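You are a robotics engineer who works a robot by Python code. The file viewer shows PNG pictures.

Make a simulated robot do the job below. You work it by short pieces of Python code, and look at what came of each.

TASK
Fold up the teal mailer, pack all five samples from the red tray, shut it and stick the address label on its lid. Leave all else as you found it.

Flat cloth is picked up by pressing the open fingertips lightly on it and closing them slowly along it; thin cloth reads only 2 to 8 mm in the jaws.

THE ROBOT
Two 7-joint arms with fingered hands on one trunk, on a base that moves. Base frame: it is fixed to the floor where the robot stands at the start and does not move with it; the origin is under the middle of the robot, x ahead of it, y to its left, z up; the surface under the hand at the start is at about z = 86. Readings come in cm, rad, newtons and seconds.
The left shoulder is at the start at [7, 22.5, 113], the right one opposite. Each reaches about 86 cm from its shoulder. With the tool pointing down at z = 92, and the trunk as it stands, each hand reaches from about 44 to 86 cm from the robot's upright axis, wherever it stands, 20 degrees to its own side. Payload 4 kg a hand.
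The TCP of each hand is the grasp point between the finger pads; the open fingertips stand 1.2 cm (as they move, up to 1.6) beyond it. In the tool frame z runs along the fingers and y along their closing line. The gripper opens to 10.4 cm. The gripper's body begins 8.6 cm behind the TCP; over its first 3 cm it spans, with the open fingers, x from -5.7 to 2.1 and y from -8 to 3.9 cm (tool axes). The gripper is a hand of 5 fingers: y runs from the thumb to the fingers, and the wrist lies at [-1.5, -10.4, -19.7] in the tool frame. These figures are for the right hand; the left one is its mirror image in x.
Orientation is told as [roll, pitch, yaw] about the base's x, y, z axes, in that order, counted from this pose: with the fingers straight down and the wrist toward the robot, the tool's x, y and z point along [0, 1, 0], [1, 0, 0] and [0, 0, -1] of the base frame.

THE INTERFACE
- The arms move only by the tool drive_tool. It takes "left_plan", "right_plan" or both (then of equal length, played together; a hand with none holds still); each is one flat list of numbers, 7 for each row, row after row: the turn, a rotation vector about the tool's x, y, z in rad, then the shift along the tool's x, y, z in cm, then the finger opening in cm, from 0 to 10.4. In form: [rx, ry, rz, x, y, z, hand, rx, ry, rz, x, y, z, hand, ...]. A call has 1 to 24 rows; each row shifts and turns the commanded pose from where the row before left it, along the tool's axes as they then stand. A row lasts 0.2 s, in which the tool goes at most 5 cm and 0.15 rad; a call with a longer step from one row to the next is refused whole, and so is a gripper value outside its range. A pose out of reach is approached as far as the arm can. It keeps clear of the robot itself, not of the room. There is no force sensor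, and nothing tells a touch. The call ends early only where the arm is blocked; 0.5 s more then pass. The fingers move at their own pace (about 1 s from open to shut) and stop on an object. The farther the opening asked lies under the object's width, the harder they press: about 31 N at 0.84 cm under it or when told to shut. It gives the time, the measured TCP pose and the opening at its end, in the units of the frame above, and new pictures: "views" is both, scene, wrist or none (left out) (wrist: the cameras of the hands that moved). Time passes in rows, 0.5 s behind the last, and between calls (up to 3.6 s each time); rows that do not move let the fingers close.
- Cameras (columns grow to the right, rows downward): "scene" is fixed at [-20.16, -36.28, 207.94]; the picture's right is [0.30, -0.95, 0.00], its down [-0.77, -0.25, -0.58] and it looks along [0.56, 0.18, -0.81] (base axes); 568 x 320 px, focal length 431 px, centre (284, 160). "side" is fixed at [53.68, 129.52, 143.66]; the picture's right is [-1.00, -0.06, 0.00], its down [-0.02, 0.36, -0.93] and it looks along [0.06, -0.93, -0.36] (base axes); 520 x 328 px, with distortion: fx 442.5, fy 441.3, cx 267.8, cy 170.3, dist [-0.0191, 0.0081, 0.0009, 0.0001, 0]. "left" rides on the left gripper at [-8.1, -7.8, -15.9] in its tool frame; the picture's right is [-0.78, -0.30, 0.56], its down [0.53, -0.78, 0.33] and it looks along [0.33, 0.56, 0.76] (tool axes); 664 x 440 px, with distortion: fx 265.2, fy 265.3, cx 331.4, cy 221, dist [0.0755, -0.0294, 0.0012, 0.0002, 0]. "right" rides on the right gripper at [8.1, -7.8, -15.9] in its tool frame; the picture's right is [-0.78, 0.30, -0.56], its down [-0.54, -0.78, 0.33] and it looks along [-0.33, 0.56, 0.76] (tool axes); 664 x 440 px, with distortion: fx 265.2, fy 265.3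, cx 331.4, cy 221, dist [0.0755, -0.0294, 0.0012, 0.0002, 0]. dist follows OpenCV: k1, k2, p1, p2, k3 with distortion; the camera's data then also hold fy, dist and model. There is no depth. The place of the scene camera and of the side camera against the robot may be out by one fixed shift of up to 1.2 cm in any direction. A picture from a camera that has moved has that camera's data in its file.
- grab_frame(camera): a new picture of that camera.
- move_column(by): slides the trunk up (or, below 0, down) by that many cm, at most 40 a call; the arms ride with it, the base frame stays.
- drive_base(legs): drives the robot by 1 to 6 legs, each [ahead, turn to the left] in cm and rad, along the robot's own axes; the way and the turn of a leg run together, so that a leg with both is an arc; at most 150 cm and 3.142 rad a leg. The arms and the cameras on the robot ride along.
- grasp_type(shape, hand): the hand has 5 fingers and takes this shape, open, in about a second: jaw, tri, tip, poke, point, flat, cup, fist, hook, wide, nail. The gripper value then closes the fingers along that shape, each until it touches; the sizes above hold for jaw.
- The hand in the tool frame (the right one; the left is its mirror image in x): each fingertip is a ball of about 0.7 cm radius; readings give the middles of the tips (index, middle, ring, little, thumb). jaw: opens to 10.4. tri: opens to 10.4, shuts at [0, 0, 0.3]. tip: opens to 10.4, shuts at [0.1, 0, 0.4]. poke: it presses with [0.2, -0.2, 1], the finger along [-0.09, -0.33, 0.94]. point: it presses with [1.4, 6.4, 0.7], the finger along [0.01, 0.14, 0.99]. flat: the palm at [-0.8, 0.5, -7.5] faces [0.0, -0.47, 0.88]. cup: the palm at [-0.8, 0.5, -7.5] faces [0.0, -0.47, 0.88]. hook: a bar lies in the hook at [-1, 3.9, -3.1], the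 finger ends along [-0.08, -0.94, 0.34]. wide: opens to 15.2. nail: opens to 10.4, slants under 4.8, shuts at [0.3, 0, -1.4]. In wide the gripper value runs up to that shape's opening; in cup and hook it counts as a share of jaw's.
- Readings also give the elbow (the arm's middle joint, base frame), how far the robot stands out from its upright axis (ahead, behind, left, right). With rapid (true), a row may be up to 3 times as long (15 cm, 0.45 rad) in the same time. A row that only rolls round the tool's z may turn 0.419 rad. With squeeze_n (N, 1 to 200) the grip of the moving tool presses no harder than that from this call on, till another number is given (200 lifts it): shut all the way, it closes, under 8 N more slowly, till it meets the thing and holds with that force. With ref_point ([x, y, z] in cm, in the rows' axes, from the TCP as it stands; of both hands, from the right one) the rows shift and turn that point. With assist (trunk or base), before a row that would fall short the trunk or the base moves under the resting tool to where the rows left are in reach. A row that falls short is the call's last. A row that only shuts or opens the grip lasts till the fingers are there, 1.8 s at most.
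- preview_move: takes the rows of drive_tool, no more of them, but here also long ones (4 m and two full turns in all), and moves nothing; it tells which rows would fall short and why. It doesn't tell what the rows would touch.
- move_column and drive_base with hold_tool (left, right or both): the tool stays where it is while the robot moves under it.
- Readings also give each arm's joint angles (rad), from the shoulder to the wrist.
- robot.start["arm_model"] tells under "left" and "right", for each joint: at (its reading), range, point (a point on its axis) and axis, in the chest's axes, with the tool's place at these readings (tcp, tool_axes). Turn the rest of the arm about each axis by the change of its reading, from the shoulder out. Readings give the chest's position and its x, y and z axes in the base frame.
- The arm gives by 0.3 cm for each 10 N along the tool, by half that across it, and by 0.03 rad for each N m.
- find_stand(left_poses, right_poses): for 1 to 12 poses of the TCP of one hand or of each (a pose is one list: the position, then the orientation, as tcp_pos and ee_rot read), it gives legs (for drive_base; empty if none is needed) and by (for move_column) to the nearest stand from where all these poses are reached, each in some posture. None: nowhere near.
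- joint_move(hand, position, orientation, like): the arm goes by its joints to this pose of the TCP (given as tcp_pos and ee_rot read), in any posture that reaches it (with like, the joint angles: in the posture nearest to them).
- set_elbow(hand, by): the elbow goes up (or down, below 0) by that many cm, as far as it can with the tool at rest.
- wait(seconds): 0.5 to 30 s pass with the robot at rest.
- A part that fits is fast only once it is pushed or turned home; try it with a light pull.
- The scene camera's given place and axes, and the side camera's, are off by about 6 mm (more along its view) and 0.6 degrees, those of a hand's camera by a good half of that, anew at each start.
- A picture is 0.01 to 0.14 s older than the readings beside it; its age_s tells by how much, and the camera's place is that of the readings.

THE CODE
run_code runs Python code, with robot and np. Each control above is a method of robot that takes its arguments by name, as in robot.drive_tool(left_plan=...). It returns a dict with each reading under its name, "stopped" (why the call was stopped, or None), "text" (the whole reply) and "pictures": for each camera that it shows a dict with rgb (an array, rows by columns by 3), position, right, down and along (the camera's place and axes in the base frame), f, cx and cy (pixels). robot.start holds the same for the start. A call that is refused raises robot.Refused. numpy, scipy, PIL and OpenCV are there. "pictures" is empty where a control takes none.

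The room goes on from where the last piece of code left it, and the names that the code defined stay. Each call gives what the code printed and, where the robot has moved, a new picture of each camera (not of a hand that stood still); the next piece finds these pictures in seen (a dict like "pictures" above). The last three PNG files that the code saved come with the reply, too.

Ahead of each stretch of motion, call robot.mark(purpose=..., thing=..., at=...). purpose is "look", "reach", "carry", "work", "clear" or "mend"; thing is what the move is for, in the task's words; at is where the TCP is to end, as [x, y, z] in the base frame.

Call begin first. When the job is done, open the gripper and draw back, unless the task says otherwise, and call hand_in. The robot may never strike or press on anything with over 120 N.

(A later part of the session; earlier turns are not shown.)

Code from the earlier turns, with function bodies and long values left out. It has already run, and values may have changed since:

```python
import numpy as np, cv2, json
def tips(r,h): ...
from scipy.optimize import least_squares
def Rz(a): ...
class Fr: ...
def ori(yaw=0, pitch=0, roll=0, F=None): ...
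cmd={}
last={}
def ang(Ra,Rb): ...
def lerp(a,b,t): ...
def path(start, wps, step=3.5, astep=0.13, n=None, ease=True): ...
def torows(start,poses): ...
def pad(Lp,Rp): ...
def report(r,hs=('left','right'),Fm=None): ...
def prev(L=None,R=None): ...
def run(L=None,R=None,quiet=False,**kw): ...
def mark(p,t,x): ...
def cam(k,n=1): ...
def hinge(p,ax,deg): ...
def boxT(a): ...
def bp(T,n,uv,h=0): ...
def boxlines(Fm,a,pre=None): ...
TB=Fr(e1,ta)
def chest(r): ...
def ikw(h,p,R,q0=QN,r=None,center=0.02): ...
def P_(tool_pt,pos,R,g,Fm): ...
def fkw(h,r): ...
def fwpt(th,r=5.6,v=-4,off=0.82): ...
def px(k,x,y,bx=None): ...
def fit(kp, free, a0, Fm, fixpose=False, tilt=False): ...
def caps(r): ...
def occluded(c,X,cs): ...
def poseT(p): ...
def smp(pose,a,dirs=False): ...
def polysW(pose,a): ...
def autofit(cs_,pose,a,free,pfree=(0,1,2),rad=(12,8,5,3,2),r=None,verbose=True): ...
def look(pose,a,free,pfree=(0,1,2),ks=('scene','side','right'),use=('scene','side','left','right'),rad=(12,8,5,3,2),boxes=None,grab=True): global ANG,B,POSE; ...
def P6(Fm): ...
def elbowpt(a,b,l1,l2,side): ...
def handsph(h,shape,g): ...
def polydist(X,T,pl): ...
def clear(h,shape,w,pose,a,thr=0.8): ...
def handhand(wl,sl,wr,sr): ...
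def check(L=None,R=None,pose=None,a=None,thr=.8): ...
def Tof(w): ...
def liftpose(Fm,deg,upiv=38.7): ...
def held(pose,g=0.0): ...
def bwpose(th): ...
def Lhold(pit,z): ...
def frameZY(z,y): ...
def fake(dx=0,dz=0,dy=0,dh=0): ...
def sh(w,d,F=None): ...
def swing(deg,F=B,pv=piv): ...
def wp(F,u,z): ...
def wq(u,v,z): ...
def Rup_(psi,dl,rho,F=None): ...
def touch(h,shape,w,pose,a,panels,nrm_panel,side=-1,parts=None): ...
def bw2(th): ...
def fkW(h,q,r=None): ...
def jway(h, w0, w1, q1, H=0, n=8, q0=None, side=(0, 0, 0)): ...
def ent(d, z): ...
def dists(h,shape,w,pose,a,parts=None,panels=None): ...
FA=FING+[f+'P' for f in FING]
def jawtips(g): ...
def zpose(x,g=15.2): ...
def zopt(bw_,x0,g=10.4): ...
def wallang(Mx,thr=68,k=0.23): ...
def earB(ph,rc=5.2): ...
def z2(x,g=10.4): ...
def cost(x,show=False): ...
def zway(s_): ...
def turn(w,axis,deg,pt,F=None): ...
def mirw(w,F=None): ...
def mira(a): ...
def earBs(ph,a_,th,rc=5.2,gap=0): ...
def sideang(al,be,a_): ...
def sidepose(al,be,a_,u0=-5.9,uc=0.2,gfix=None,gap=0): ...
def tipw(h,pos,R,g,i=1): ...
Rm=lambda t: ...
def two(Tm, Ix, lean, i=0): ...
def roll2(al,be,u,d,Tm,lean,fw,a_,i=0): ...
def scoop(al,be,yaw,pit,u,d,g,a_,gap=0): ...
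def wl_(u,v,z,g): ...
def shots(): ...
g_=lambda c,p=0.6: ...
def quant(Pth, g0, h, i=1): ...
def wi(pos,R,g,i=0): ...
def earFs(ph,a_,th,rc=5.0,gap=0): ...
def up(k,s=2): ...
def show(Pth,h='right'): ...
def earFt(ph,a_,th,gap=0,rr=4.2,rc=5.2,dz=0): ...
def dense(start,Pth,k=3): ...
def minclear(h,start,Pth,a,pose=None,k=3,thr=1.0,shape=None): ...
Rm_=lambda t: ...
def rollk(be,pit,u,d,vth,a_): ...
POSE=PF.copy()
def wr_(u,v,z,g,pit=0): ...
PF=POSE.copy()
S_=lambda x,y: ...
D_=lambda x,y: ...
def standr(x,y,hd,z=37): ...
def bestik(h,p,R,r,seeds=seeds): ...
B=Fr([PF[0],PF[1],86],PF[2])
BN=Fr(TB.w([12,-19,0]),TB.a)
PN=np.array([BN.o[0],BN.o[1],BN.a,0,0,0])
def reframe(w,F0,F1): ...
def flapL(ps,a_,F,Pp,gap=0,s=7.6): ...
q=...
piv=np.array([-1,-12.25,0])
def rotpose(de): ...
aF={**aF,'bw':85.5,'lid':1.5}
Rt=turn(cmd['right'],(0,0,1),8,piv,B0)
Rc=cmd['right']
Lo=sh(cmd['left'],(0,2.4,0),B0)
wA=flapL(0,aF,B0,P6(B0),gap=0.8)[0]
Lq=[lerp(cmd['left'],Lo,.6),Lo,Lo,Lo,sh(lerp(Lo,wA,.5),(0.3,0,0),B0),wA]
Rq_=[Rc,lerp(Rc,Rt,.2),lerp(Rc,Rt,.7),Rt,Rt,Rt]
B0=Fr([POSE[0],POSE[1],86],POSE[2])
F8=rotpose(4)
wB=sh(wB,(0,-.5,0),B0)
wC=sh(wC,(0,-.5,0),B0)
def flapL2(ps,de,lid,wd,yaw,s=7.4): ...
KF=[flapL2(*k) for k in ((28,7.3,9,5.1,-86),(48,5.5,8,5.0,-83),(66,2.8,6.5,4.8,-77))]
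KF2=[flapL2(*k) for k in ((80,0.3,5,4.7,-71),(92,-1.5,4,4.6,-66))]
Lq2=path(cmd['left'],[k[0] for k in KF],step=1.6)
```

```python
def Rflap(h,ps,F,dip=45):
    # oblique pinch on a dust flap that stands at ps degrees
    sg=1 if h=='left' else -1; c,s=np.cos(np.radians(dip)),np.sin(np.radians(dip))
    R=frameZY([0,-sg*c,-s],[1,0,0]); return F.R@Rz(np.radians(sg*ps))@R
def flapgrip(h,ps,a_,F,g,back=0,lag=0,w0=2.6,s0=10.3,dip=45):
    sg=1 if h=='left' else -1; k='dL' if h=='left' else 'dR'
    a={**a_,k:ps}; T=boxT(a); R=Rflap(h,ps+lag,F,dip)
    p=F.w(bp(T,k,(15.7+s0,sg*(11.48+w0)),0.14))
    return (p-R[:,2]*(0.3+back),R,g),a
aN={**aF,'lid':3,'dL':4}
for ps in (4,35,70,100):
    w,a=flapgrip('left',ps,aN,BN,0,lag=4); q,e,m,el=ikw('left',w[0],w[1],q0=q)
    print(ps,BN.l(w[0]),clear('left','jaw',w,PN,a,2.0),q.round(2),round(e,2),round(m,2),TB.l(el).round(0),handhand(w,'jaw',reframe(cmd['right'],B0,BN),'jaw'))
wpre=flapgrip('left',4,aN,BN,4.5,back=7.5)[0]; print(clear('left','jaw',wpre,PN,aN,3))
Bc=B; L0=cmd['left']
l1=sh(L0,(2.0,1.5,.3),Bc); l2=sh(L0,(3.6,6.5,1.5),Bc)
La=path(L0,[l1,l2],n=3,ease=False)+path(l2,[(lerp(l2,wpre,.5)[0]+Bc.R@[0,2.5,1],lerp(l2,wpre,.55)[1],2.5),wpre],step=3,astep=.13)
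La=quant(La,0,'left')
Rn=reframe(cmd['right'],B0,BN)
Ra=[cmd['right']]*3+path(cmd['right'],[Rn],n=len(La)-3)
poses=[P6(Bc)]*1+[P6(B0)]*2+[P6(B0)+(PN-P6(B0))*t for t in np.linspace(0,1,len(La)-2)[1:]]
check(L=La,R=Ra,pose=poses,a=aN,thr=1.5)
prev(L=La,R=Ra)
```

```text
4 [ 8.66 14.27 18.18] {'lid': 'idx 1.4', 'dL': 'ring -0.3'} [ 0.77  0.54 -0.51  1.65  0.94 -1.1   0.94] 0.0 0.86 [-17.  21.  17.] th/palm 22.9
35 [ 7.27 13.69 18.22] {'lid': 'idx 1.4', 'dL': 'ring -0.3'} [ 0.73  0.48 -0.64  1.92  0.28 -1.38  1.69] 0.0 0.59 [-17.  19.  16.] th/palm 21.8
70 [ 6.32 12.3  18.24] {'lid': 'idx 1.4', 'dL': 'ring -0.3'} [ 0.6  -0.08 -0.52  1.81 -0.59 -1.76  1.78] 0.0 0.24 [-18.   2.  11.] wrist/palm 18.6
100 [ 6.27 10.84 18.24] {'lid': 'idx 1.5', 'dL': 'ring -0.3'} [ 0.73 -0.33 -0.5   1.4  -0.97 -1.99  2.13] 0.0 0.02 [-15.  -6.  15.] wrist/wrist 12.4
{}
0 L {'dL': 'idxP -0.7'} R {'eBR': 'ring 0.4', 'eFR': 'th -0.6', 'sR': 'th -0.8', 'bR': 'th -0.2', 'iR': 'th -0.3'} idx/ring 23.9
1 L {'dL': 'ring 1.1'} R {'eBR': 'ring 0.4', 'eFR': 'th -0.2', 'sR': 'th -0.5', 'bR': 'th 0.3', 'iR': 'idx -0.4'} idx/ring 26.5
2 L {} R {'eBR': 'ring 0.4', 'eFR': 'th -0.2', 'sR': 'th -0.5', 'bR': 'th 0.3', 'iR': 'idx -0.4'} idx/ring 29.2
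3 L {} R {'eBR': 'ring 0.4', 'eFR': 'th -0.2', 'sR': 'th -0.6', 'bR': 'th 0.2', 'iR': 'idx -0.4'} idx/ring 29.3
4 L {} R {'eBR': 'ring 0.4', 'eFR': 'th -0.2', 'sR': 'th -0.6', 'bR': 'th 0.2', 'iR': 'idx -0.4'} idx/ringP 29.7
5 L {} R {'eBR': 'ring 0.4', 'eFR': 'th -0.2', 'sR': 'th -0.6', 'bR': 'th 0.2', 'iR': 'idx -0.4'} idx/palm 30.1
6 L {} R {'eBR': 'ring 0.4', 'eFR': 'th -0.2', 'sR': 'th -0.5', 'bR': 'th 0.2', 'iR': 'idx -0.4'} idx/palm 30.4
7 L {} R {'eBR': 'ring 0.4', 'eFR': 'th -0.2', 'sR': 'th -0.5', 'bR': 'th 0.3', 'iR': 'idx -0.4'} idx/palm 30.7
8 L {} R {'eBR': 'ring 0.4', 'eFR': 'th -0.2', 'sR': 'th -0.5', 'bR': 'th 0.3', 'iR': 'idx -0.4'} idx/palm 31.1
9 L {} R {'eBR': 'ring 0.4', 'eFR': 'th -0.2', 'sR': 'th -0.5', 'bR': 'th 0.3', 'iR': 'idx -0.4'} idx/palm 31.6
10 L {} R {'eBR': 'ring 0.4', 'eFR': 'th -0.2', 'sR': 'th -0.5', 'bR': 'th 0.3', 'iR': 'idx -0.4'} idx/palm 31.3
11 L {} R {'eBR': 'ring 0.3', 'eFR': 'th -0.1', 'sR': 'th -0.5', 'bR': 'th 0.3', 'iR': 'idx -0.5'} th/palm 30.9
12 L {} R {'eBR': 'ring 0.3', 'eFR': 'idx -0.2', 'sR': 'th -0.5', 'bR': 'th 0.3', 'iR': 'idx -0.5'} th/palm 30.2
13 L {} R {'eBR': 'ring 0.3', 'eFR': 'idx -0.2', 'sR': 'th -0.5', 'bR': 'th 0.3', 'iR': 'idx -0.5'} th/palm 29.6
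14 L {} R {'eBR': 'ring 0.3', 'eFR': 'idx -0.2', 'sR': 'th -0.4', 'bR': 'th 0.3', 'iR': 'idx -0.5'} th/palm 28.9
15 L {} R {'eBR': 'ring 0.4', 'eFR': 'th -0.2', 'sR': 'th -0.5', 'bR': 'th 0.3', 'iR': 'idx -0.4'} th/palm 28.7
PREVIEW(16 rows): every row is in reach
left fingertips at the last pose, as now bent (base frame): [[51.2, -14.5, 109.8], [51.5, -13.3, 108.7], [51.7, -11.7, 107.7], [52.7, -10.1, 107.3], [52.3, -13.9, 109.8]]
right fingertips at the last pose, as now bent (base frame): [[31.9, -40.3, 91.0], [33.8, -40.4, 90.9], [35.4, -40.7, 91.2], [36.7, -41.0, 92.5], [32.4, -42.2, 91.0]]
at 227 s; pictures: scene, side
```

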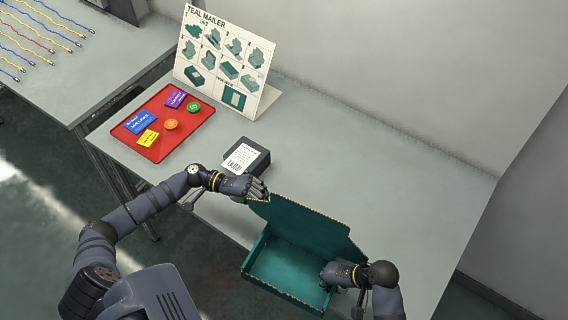

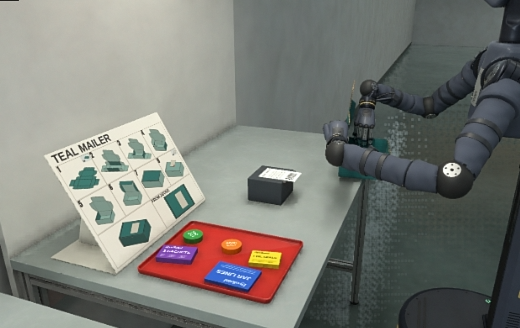

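```python
for dip in (25,35,45):
    q=np.array([0.77,0.54,-0.51,1.65,0.94,-1.1,0.94])
    for ps in (4,35,70,96):
        w,a=flapgrip('left',ps,aN,BN,0,lag=4,dip=dip); q,e,m,el=ikw('left',w[0],w[1],q0=q)
    print(dip,q.round(2),round(e,2),round(m,2),TB.l(el).round(0),clear('left','jaw',w,PN,a,2.0))
DIP=34
wpre=flapgrip('left',4,aN,BN,4.5,back=7.5,dip=DIP)[0]; print(clear('left','jaw',wpre,PN,aN,3))
La=path(L0,[l1,l2],n=3,ease=False)+path(l2,[(lerp(l2,wpre,.5)[0]+Bc.R@[0,2.5,1],lerp(l2,wpre,.55)[1],2.5),wpre],step=3,astep=.14)
La=quant(La,0,'left')
Ra=[cmd['right']]*3+path(cmd['right'],[Rn],n=len(La)-3)
mark('carry','mailer: slide it onto the table',Rn[0])
if prev(L=La,R=Ra):
    run(L=La,R=Ra)
    look(PN,aN,['lid','dL'],pfree=(0,1,2),ks=('scene','left','right'),boxes={'scene':((230,110,420,320),4.5)})
```

```text
25 [ 0.56 -0.23 -0.63  1.55 -1.1  -1.76  2.35] 0.0 0.17 [-19.  -4.  11.] {'lid': 'th 1.6', 'dL': 'ring -0.3'}
35 [ 0.63 -0.26 -0.58  1.53 -1.01 -1.86  2.2 ] 0.0 0.14 [-18.  -5.  12.] {'lid': 'idx 1.5', 'dL': 'ring -0.3'}
45 [ 0.7  -0.3  -0.51  1.47 -0.94 -1.96  2.07] 0.0 0.05 [-16.  -6.  14.] {'lid': 'idx 1.5', 'dL': 'ring -0.3'}
{}
PREVIEW(15 rows): every row is in reach
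left fingertips at the last pose, as now bent (base frame): [[51.5, -13.5, 108.8], [51.7, -12.5, 107.4], [51.8, -11.2, 106.2], [52.8, -9.6, 105.4], [52.6, -12.9, 108.5]]
right fingertips at the last pose, as now bent (base frame): [[31.9, -40.3, 91.0], [33.8, -40.4, 90.9], [35.4, -40.7, 91.2], [36.7, -41.0, 92.5], [32.4, -42.2, 91.0]]
t 231.6
left tcp(B) [20.23 16.06 22.3 ] err [-0.11 -0.18 -0.03] rot err [-0.   -0.01  0.01] w 4.25 q [ 1.22  0.98 -1.23  1.57  1.79 -0.56  0.72]
   tips(B) [[22.95, 15.28, 22.61], [23.08, 16.23, 21.12], [23.19, 17.43, 20.01], [23.51, 19.14, 19.48], [17.31, 16.07, 22.06]]
right tcp(B) [  6.28 -14.96   5.16] err [ 0.04 -0.07 -0.14] rot err [ 0.    0.   -0.01] w 0.27 q [ 0.81  0.51 -0.65  1.42  1.42 -1.57 -1.1 ]
   tips(B) [[5.62, -13.76, 4.73], [7.5, -14.07, 4.68], [9.08, -14.33, 5.13], [10.32, -14.68, 6.59], [6.18, -15.64, 4.92]]
pose [ 37.85 -30.22  -0.39   0.     0.     0.  ] yaw -22.3 TB [ 12.51 -19.13   0.  ] {'lid': '9.3+-0.2', 'dL': '4.2+-1.3'} n [156, 159, 54, 64] med 0.34
at 232 s; pictures: scene, right, left, side, a.png, b.png, c.png
```

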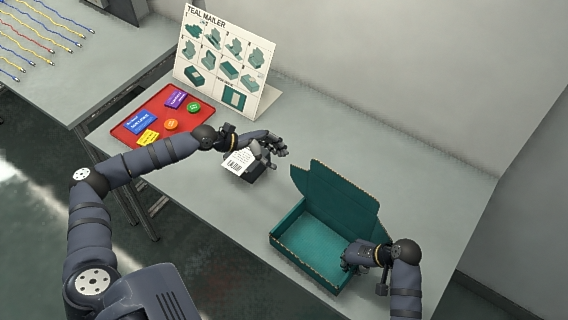

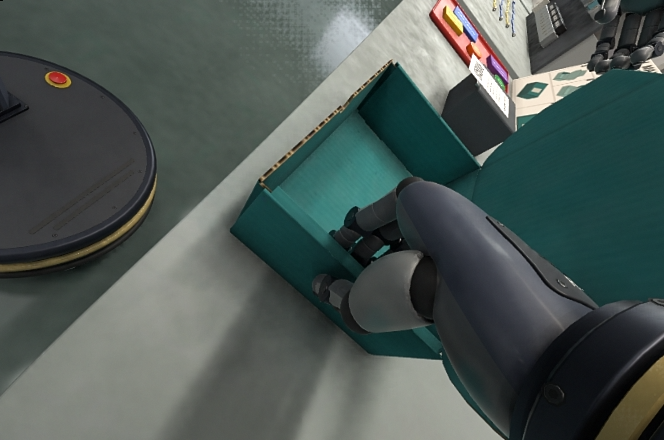

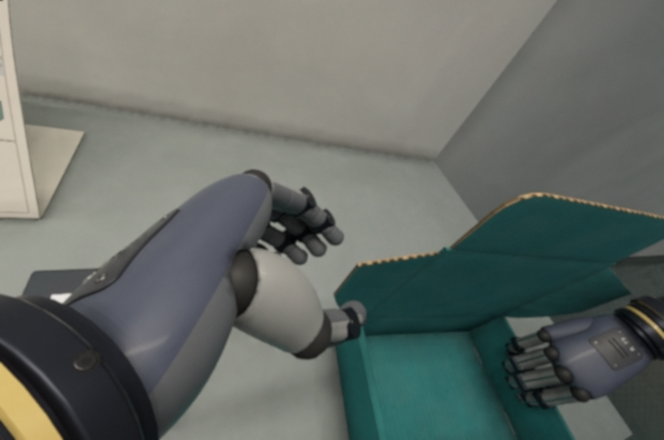

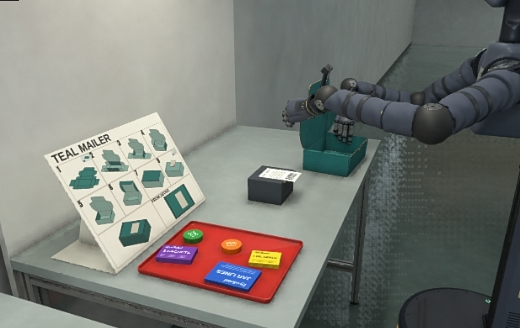

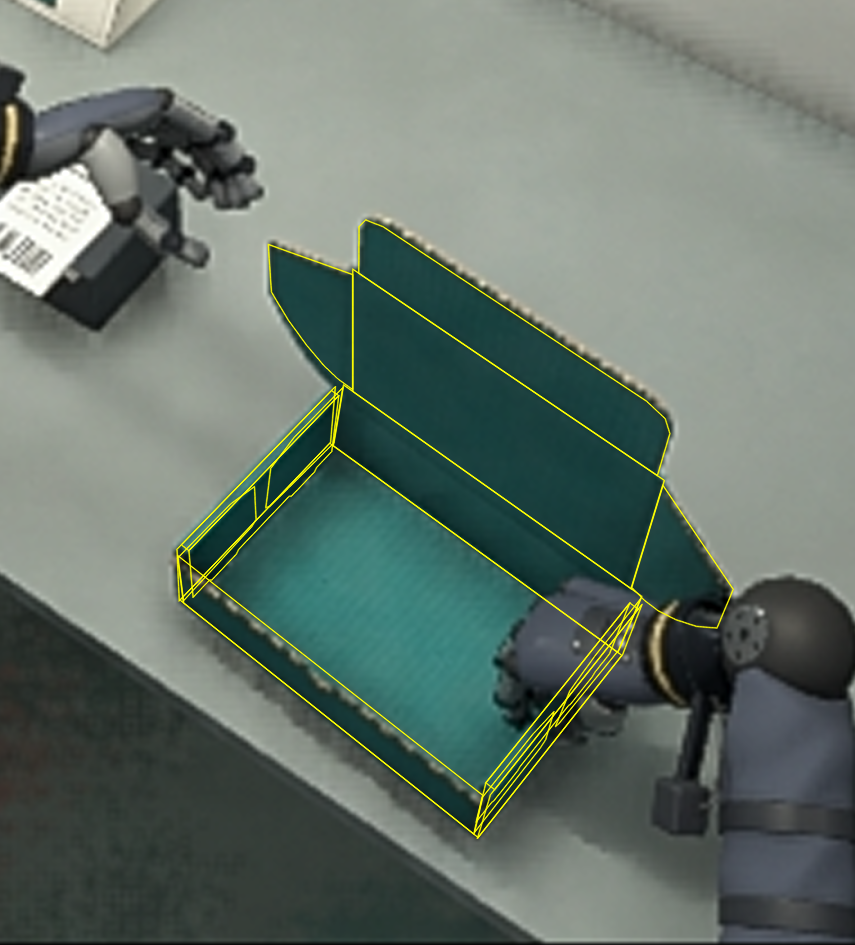

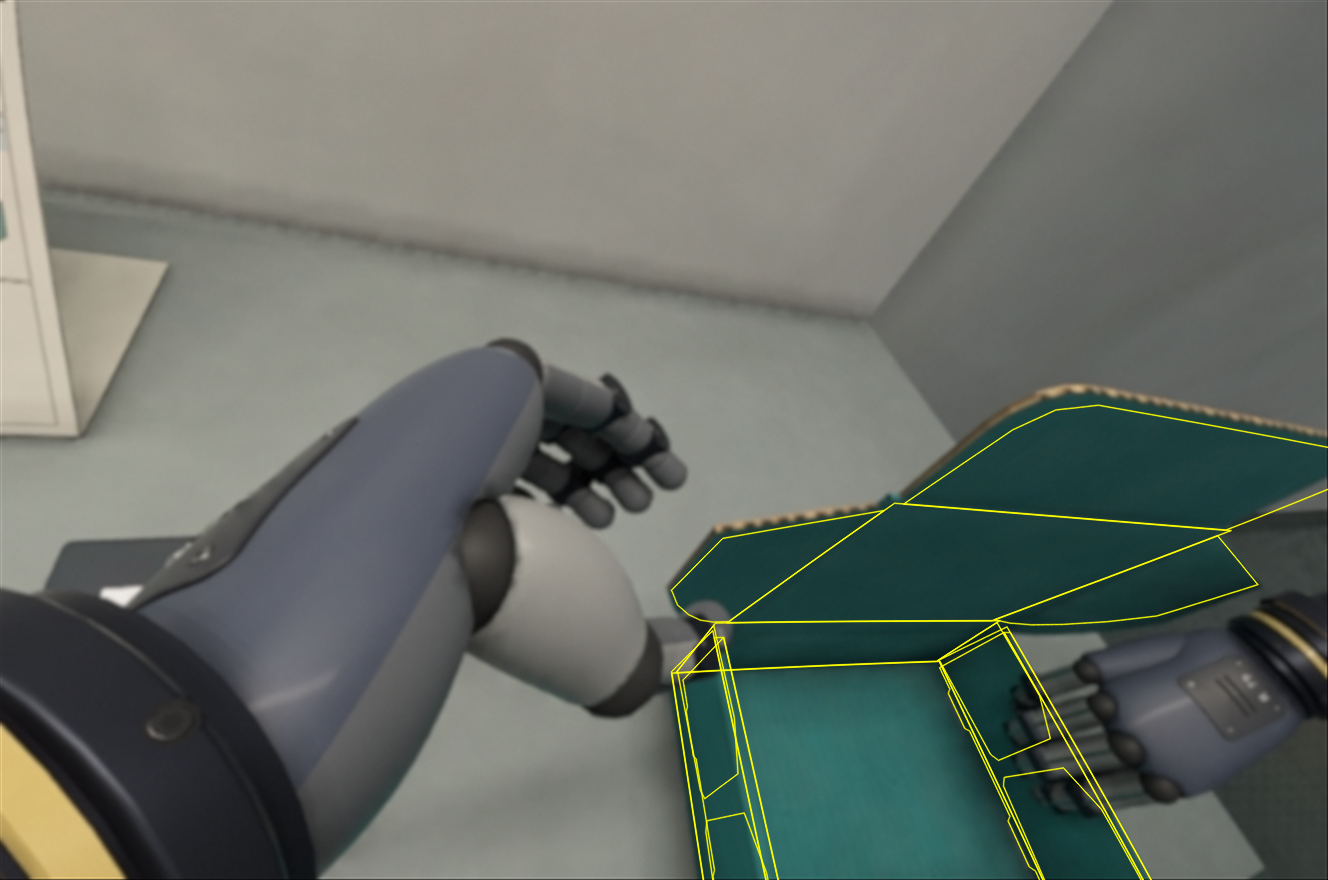

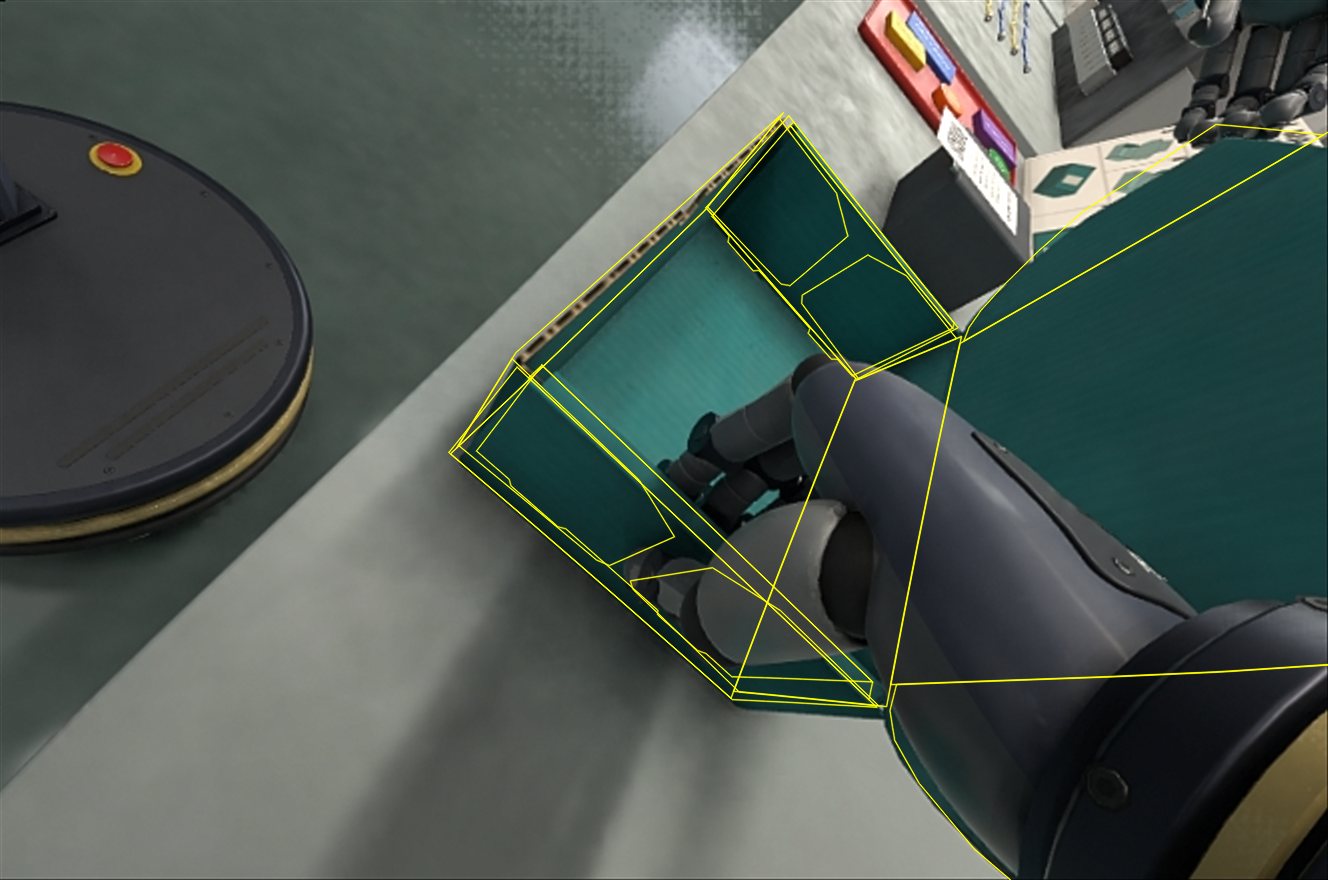

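```python
PN=POSE.copy(); BN=Fr([PN[0],PN[1],86],PN[2]); aN={**aN,'lid':9,'dL':4}
fg=lambda ps,g,back=0,lag=0,lid=9: flapgrip('left',ps,{**aN,'lid':lid},BN,g,back=back,lag=lag,dip=DIP)[0]
Li=path(cmd['left'],[fg(4,4.5,3.5),fg(4,4.5,0)],step=2.8)
Lc=[fg(4,2.2),fg(4,0),fg(4,0)]
Lr=path(Lc[-1],[fg(ps,0,lag=lg,lid=ld) for ps,lg,ld in ((14,5,8),(30,6,7.5),(50,6,7),(70,6,7))],step=2,astep=0.13)
Lr2=path(Lr[-1],[fg(ps,0,lag=6,lid=7) for ps in (82,94)],step=2,astep=0.11)
print(minclear('left',cmd['left'],Li,aN,pose=PN,thr=1.5))
if prev(L=Li+Lc+Lr+Lr2):
    mark('reach','mailer: left dust flap',Lc[-1][0])
    run(L=Li+Lc,squeeze_n=25)
    mark('work','mailer: left dust flap',Lr2[-1][0])
    run(L=Lr)
    look(PN,{**aN,'lid':7,'dL':70},['lid','dL'],pfree=(0,1,2),ks=('scene','left','right'),boxes={'scene':((230,110,420,320),4.5)})
```

```text
{}
PREVIEW(23 rows): every row is in reach
left fingertips at the last pose, as now bent (base frame): [[48.5, -19.4, 104.2], [47.5, -19.2, 102.7], [46.3, -18.8, 101.6], [44.6, -18.3, 101.2], [46.8, -24.9, 103.7]]
t 234.9
left tcp(B) [ 7.76 14.42 18.14] err [0.16 0.11 0.06] rot err [-0. -0. -0.] w 1.05 q [ 1.19  0.81 -1.27  1.47  1.8  -0.51  0.64]
   tips(B) [[8.67, 14.02, 18.46], [8.63, 14.92, 17.09], [8.53, 15.98, 15.81], [8.65, 17.81, 15.35], [7.51, 14.37, 18.16]]
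t 237.5
left tcp(B) [ 5.63 12.41 18.5 ] err [0.07 0.11 0.48] rot err [ 0.01 -0.01 -0.  ] w 0.58 q [ 0.97  0.4  -1.16  1.87 -0.08 -1.77  2.54]
   tips(B) [[6.35, 13.09, 18.72], [5.47, 13.31, 17.43], [4.42, 13.66, 16.26], [2.47, 14.03, 15.64], [5.64, 11.95, 18.44]]
pose [ 37.29 -30.11  -0.34   0.     0.     0.  ] yaw -19.8 TB [ 11.94 -19.19   0.  ] {'lid': '3.7+-0.2', 'dL': '86.7+-5.3'} n [95, 211, 9, 89] med 0.3
at 238 s; pictures: scene, left, side, a.png, b.png, c.png
```

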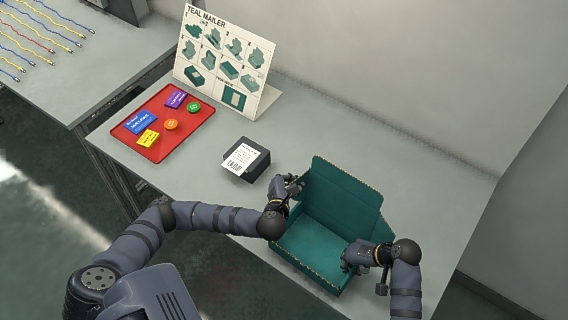

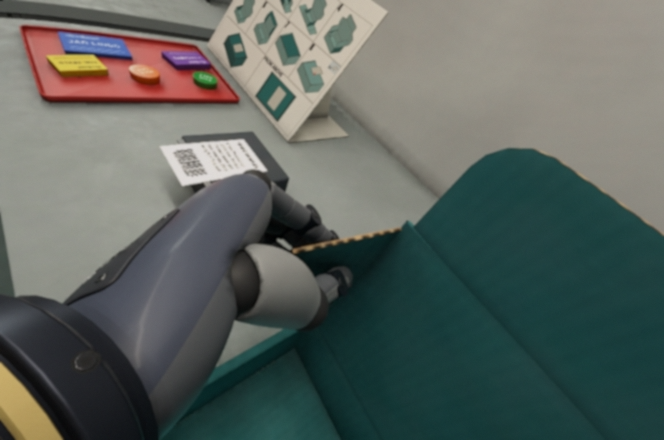

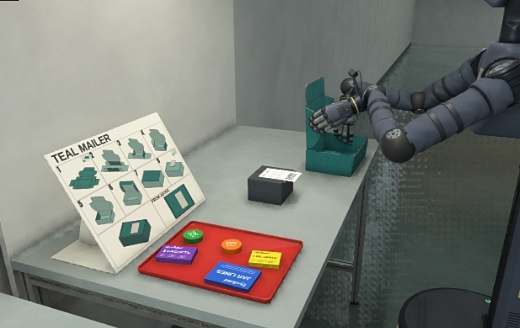

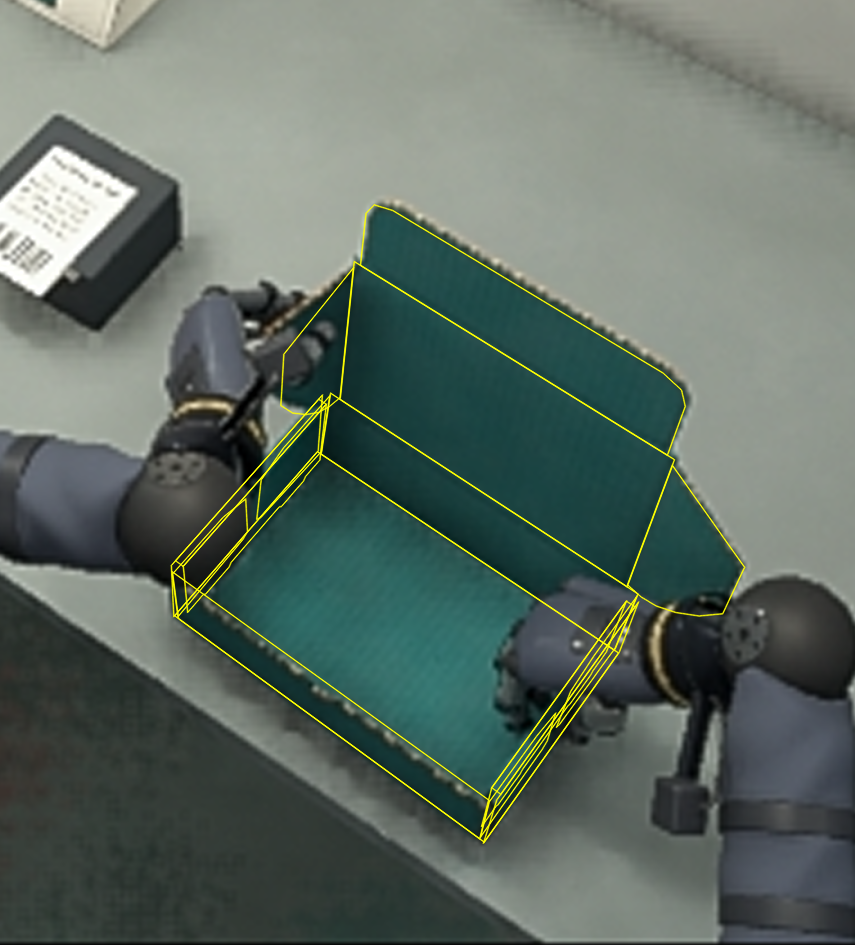

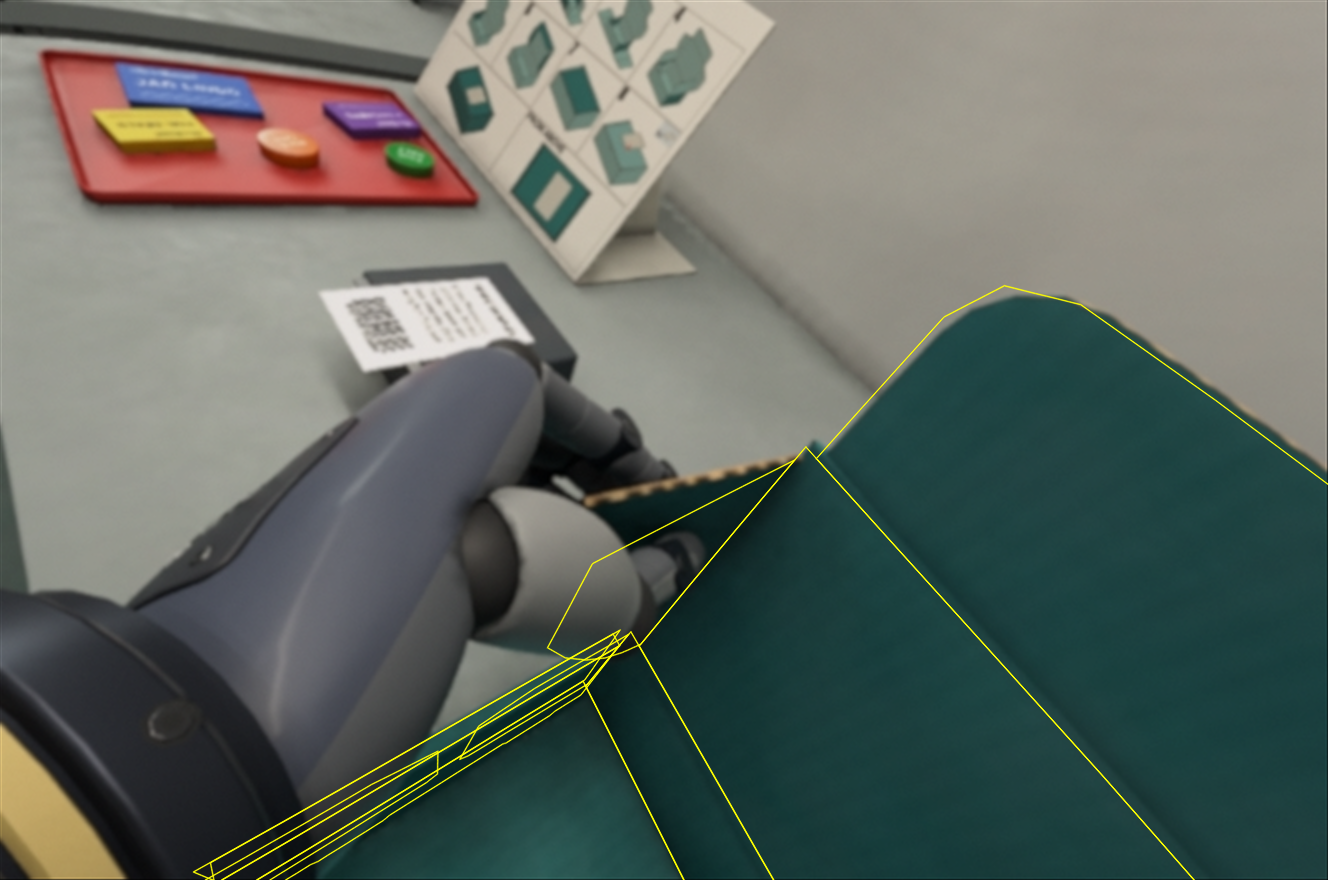

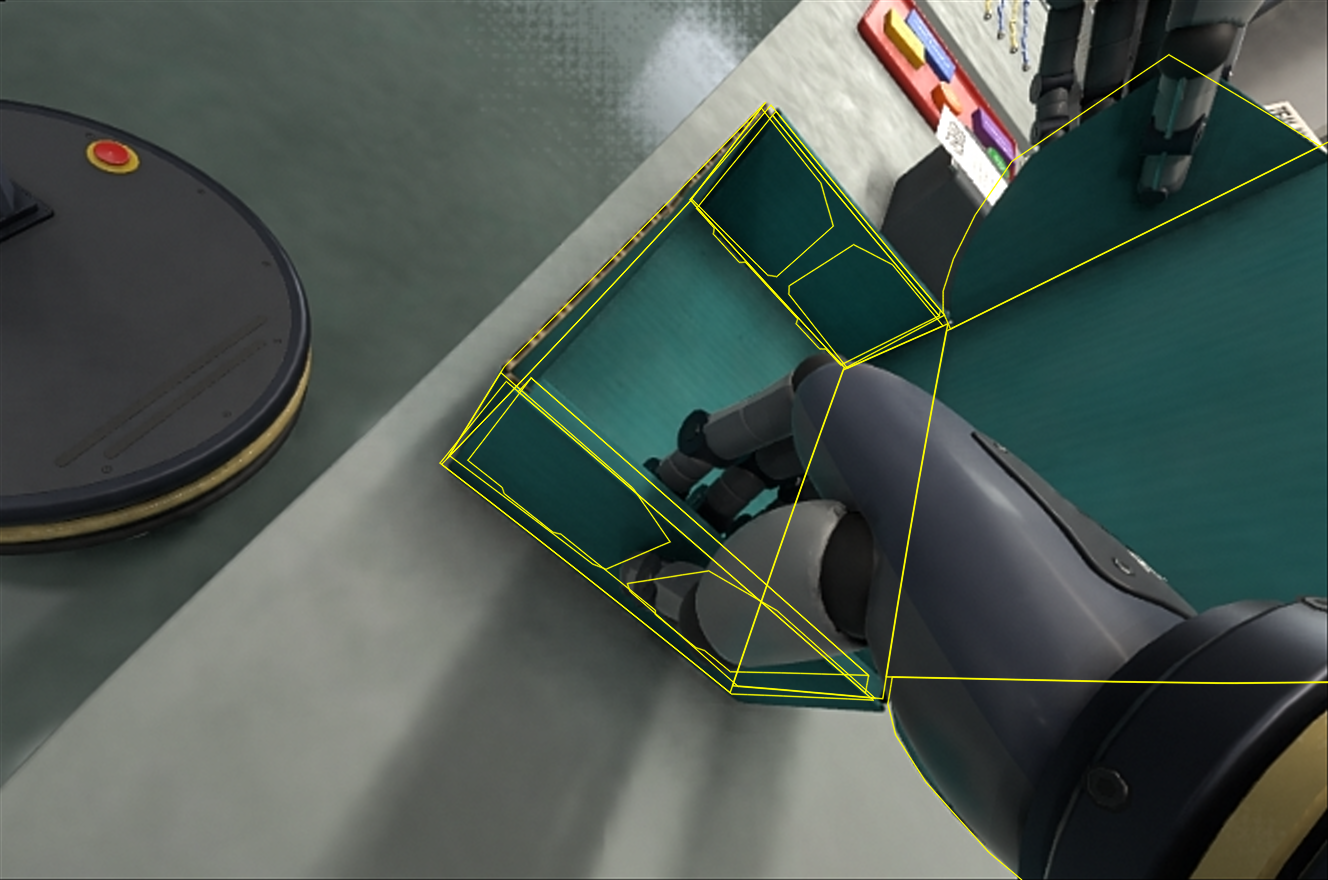

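```python
Lr2=[sh(w,(0,0,.4)) for w in path(Lr[-1],[fg(ps,0,lag=6,lid=7) for ps in (82,96)],step=2,astep=0.12)]
if prev(L=Lr2):
    run(L=Lr2)
    look(POSE,{**aN,'lid':3.7,'dL':92},[],pfree=(),ks=('scene','left','right'),boxes={'scene':((230,110,420,320),4.5)})
```

```text
PREVIEW(5 rows): every row is in reach
left fingertips at the last pose, as now bent (base frame): [[47.8, -21.4, 104.6], [47.0, -21.2, 103.3], [45.9, -20.9, 102.1], [44.0, -20.7, 101.5], [47.2, -22.5, 104.3]]
t 239.0
left tcp(B) [ 6.73 11.04 18.4 ] err [ 0.2   0.19 -0.01] rot err [ 0.   -0.01  0.  ] w 0.48 q [ 0.79 -0.06 -0.84  1.53 -0.66 -2.01  2.4 ]
   tips(B) [[7.32, 11.89, 18.97], [6.25, 11.83, 17.3], [5.1, 11.68, 16.16], [3.28, 11.37, 15.63], [6.92, 10.72, 18.37]]
at 239 s; pictures: scene, left, side, a.png, b.png, c.png
```

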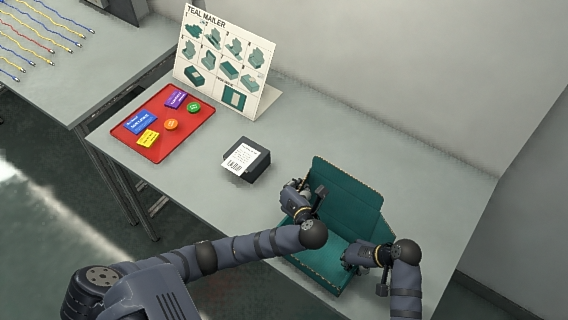

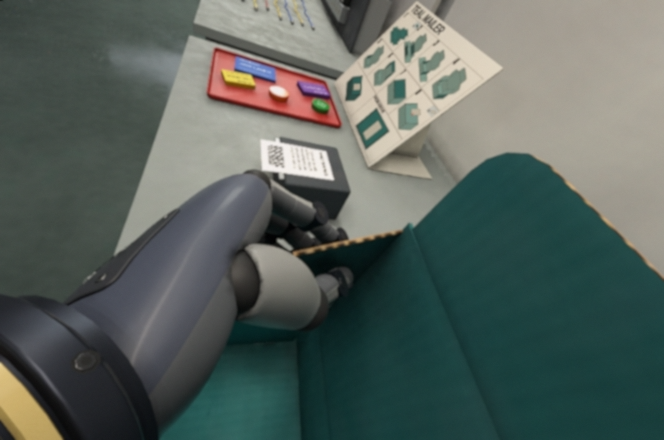

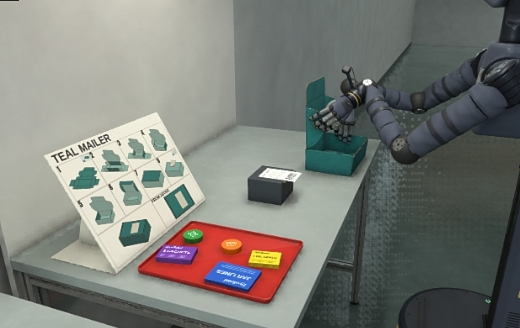

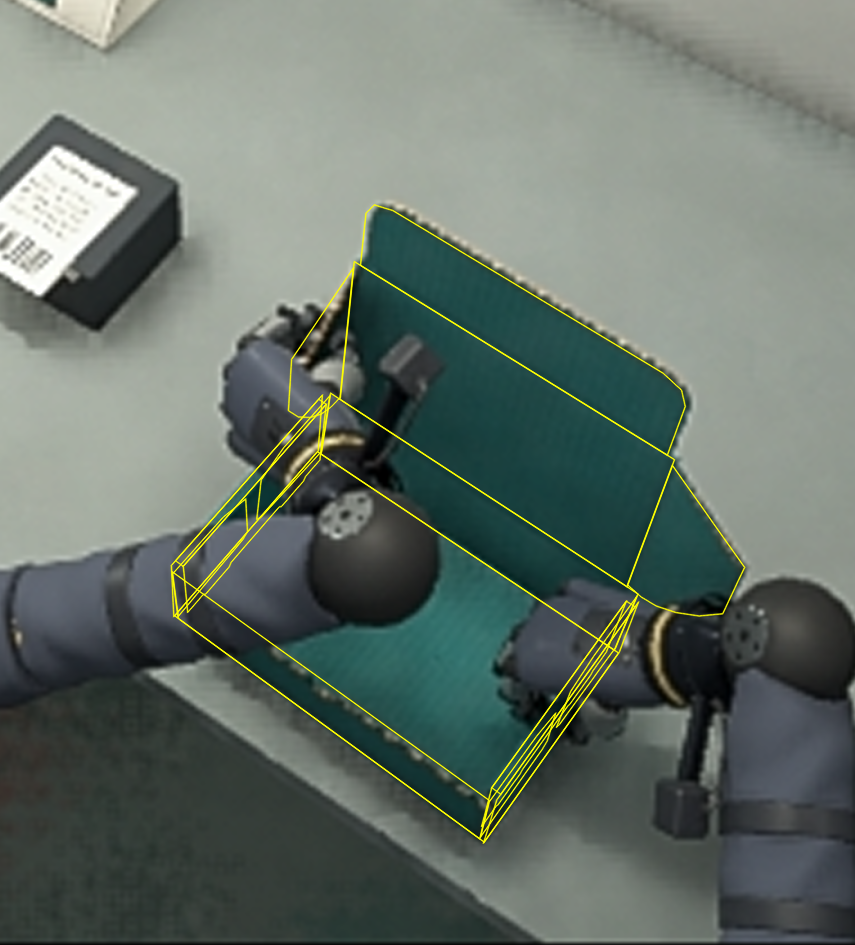

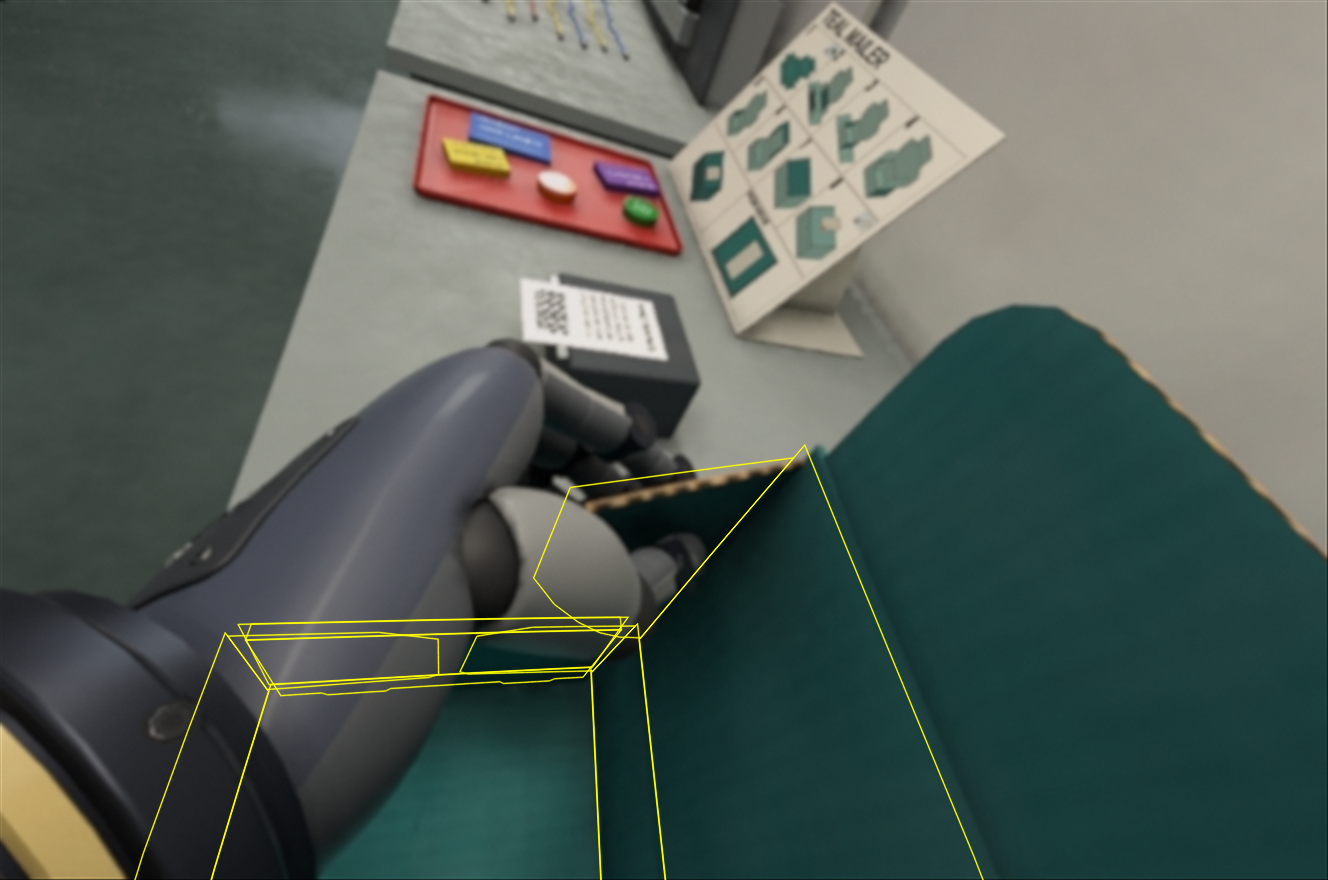

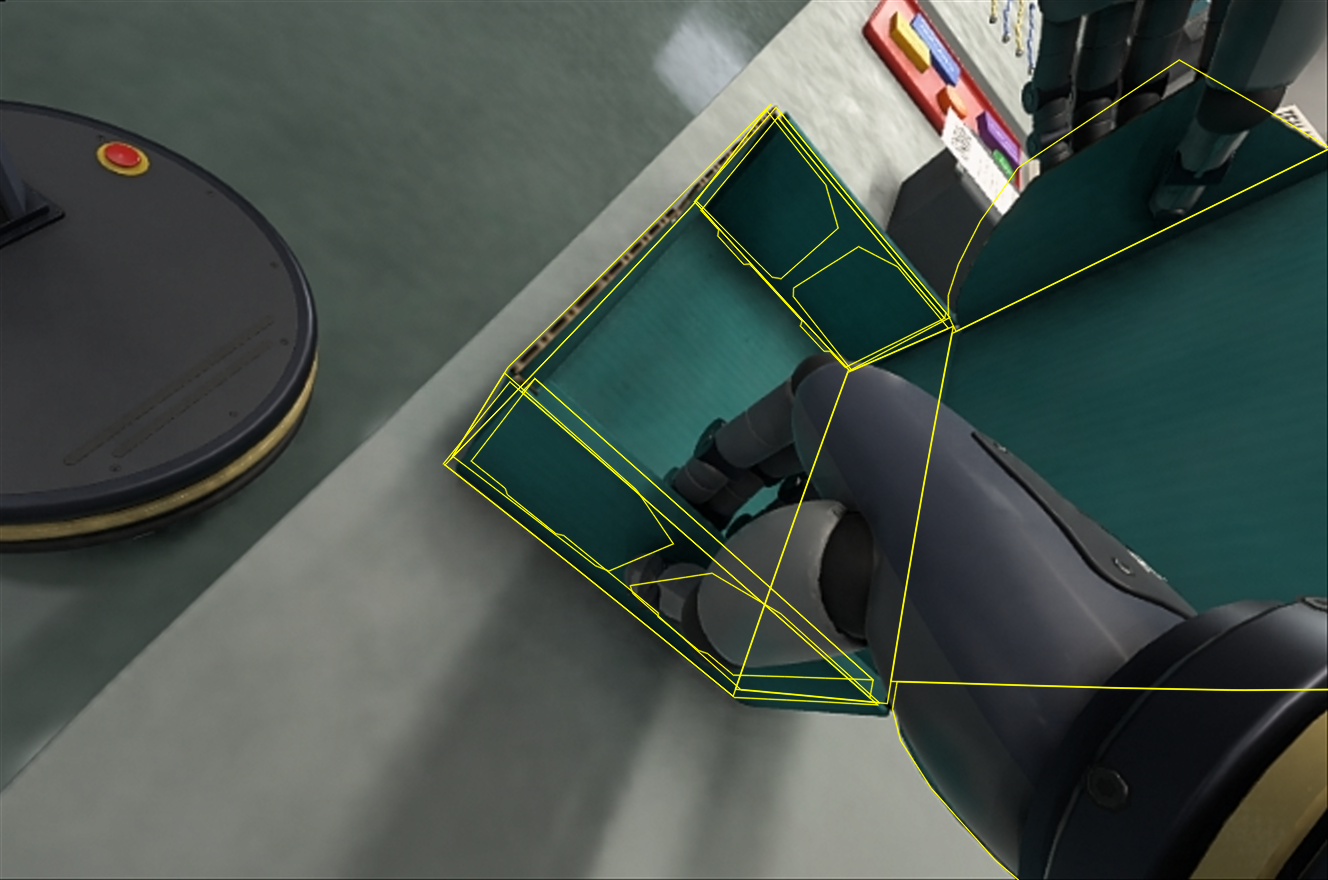

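```python
PN=POSE.copy(); BN_old=BN
Lrel=path(cmd['left'],[sh(fg(82,3.0,0.6,4,7),(0,0,.4)),fg(66,4.6,4.0,0,7),fg(56,4.6,8.5,0,7)],step=3,astep=.14,ease=False)
r=last['r']; rx,ry,rh=r['robot x, y, heading']; RB=Fr([rx,ry,86],rh); print(TB.l(RB.o),np.degrees(rh-TB.a))
Lpk=(RB.w([44,22,22]),ori(0,-8,0,RB),4.6); Rpk=(RB.w([42,-28,17]),ori(75,-8,0,RB),3.2)
La=Lrel+path(Lrel[-1],[(Lrel[-1][0]+TB.R@[-4,4,1],lerp(Lrel[-1],Lpk,.3)[1],4.6),Lpk],step=3.8,astep=.14)
La=quant(La,0,'left'); k=len(Lrel)-1
R0_=cmd['right']; ro=(R0_[0],R0_[1],3.2)
Ra=[R0_]*k+[(R0_[0],R0_[1],1.8)]+path(ro,[sh(ro,(0,0,5.5)),(sh(ro,(-4,-5,9))[0],lerp(ro,Rpk,.3)[1],3.2),Rpk],step=3.8,astep=.14)
aP={**aN,'lid':7,'dL':48}
print(len(La),len(Ra),minclear('left',Lrel[-2],La[len(Lrel)-1:],aP,pose=PN,thr=2),minclear('right',Ra[k+1],Ra[k+2:],aP,pose=PN,thr=2))
def legsim(x,y,h,legs,n=8):
    out=[]
    for d,t in legs:
        for i in range(n):
            h+=t/n/2; x+=d/n*np.cos(h); y+=d/n*np.sin(h); h+=t/n/2; out.append((x,y,h))
    return out
tg=TB.w([-32,0,0]); th_=TB.a+np.radians(-15)
mk=lambda p: [[4,p[0]],[p[1],0],[7,p[2]],[3,0]]
s=least_squares(lambda p: (np.array(legsim(rx,ry,rh,mk(p))[-1])-[tg[0],tg[1],th_])*[1,1,30],[1.2,12,-1.5]); LEG=mk(s.x); print(np.round(LEG,2))
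for x,y,h in legsim(rx,ry,rh,LEG)[3::2]:
    F=Fr([x,y,86],h); print(TB.l(F.o)[:2],round(np.degrees(h-TB.a)),clear('left','jaw',reframe(Lpk,RB,F),PN,aP,6),clear('right','jaw',reframe(Rpk,RB,F),PN,aP,6))
prev(L=La,R=Ra)
```

```text
[-43.74 -18.4    0.  ] 1.5489645117464894
17 15 {'dL': (1.8, 'mid', -0.7)} {'eFR': (1.8, 'idx', -0.7), 'sR': (0.9, 'th', -0.7), 'bR': (0.9, 'th', -0.7), 'iR': (1.3, 'idx', -0.7), 'dR': (1.1, 'wrist', -0.7)}
[[ 4.    1.46]
 [13.18  0.  ]
 [ 7.   -1.75]
 [ 3.    0.  ]]
[-41.93 -17.65] 43 {} {'lid': 'wrist 5.6', 'tuck': 'wrist 1.6', 'dL': 'lit 4.8'}
[-41.34 -16.85] 64 {} {}
[-41.08 -15.89] 85 {} {}
[-40.79 -12.6 ] 85 {} {}
[-40.51  -9.32] 85 {} {}
[-40.22  -6.04] 85 {} {}
[-39.94  -2.76] 85 {} {}
[-39.42  -1.1 ] 60 {} {}
[-38.24   0.19] 35 {} {'lid': 'wrist 3.9', 'tuck': 'wrist -0.3', 'dL': 'thB 1.4'}
[-36.64   0.85] 10 {} {'lid': 'palm 4.7', 'tuck': 'palm 4.3'}
[-34.9    0.78] -15 {} {}
[-34.17   0.58] -15 {} {}
[-33.45   0.39] -15 {} {}
[-32.72   0.19] -15 {} {}
[-32.  -0.] -15 {} {}
PREVIEW(17 rows): every row is in reach
left fingertips at the last pose, as now bent (base frame): [[33.3, -4.6, 107.8], [34.0, -2.8, 107.8], [34.4, -1.2, 108.1], [34.6, 0.3, 109.3], [32.4, -3.6, 107.8]]
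right fingertips at the last pose, as now bent (base frame): [[17.4, -50.0, 102.7], [18.6, -50.9, 102.7], [19.9, -52.0, 103.1], [20.8, -53.1, 104.4], [16.8, -51.9, 102.7]]
at 239 s; pictures: scene, side
```

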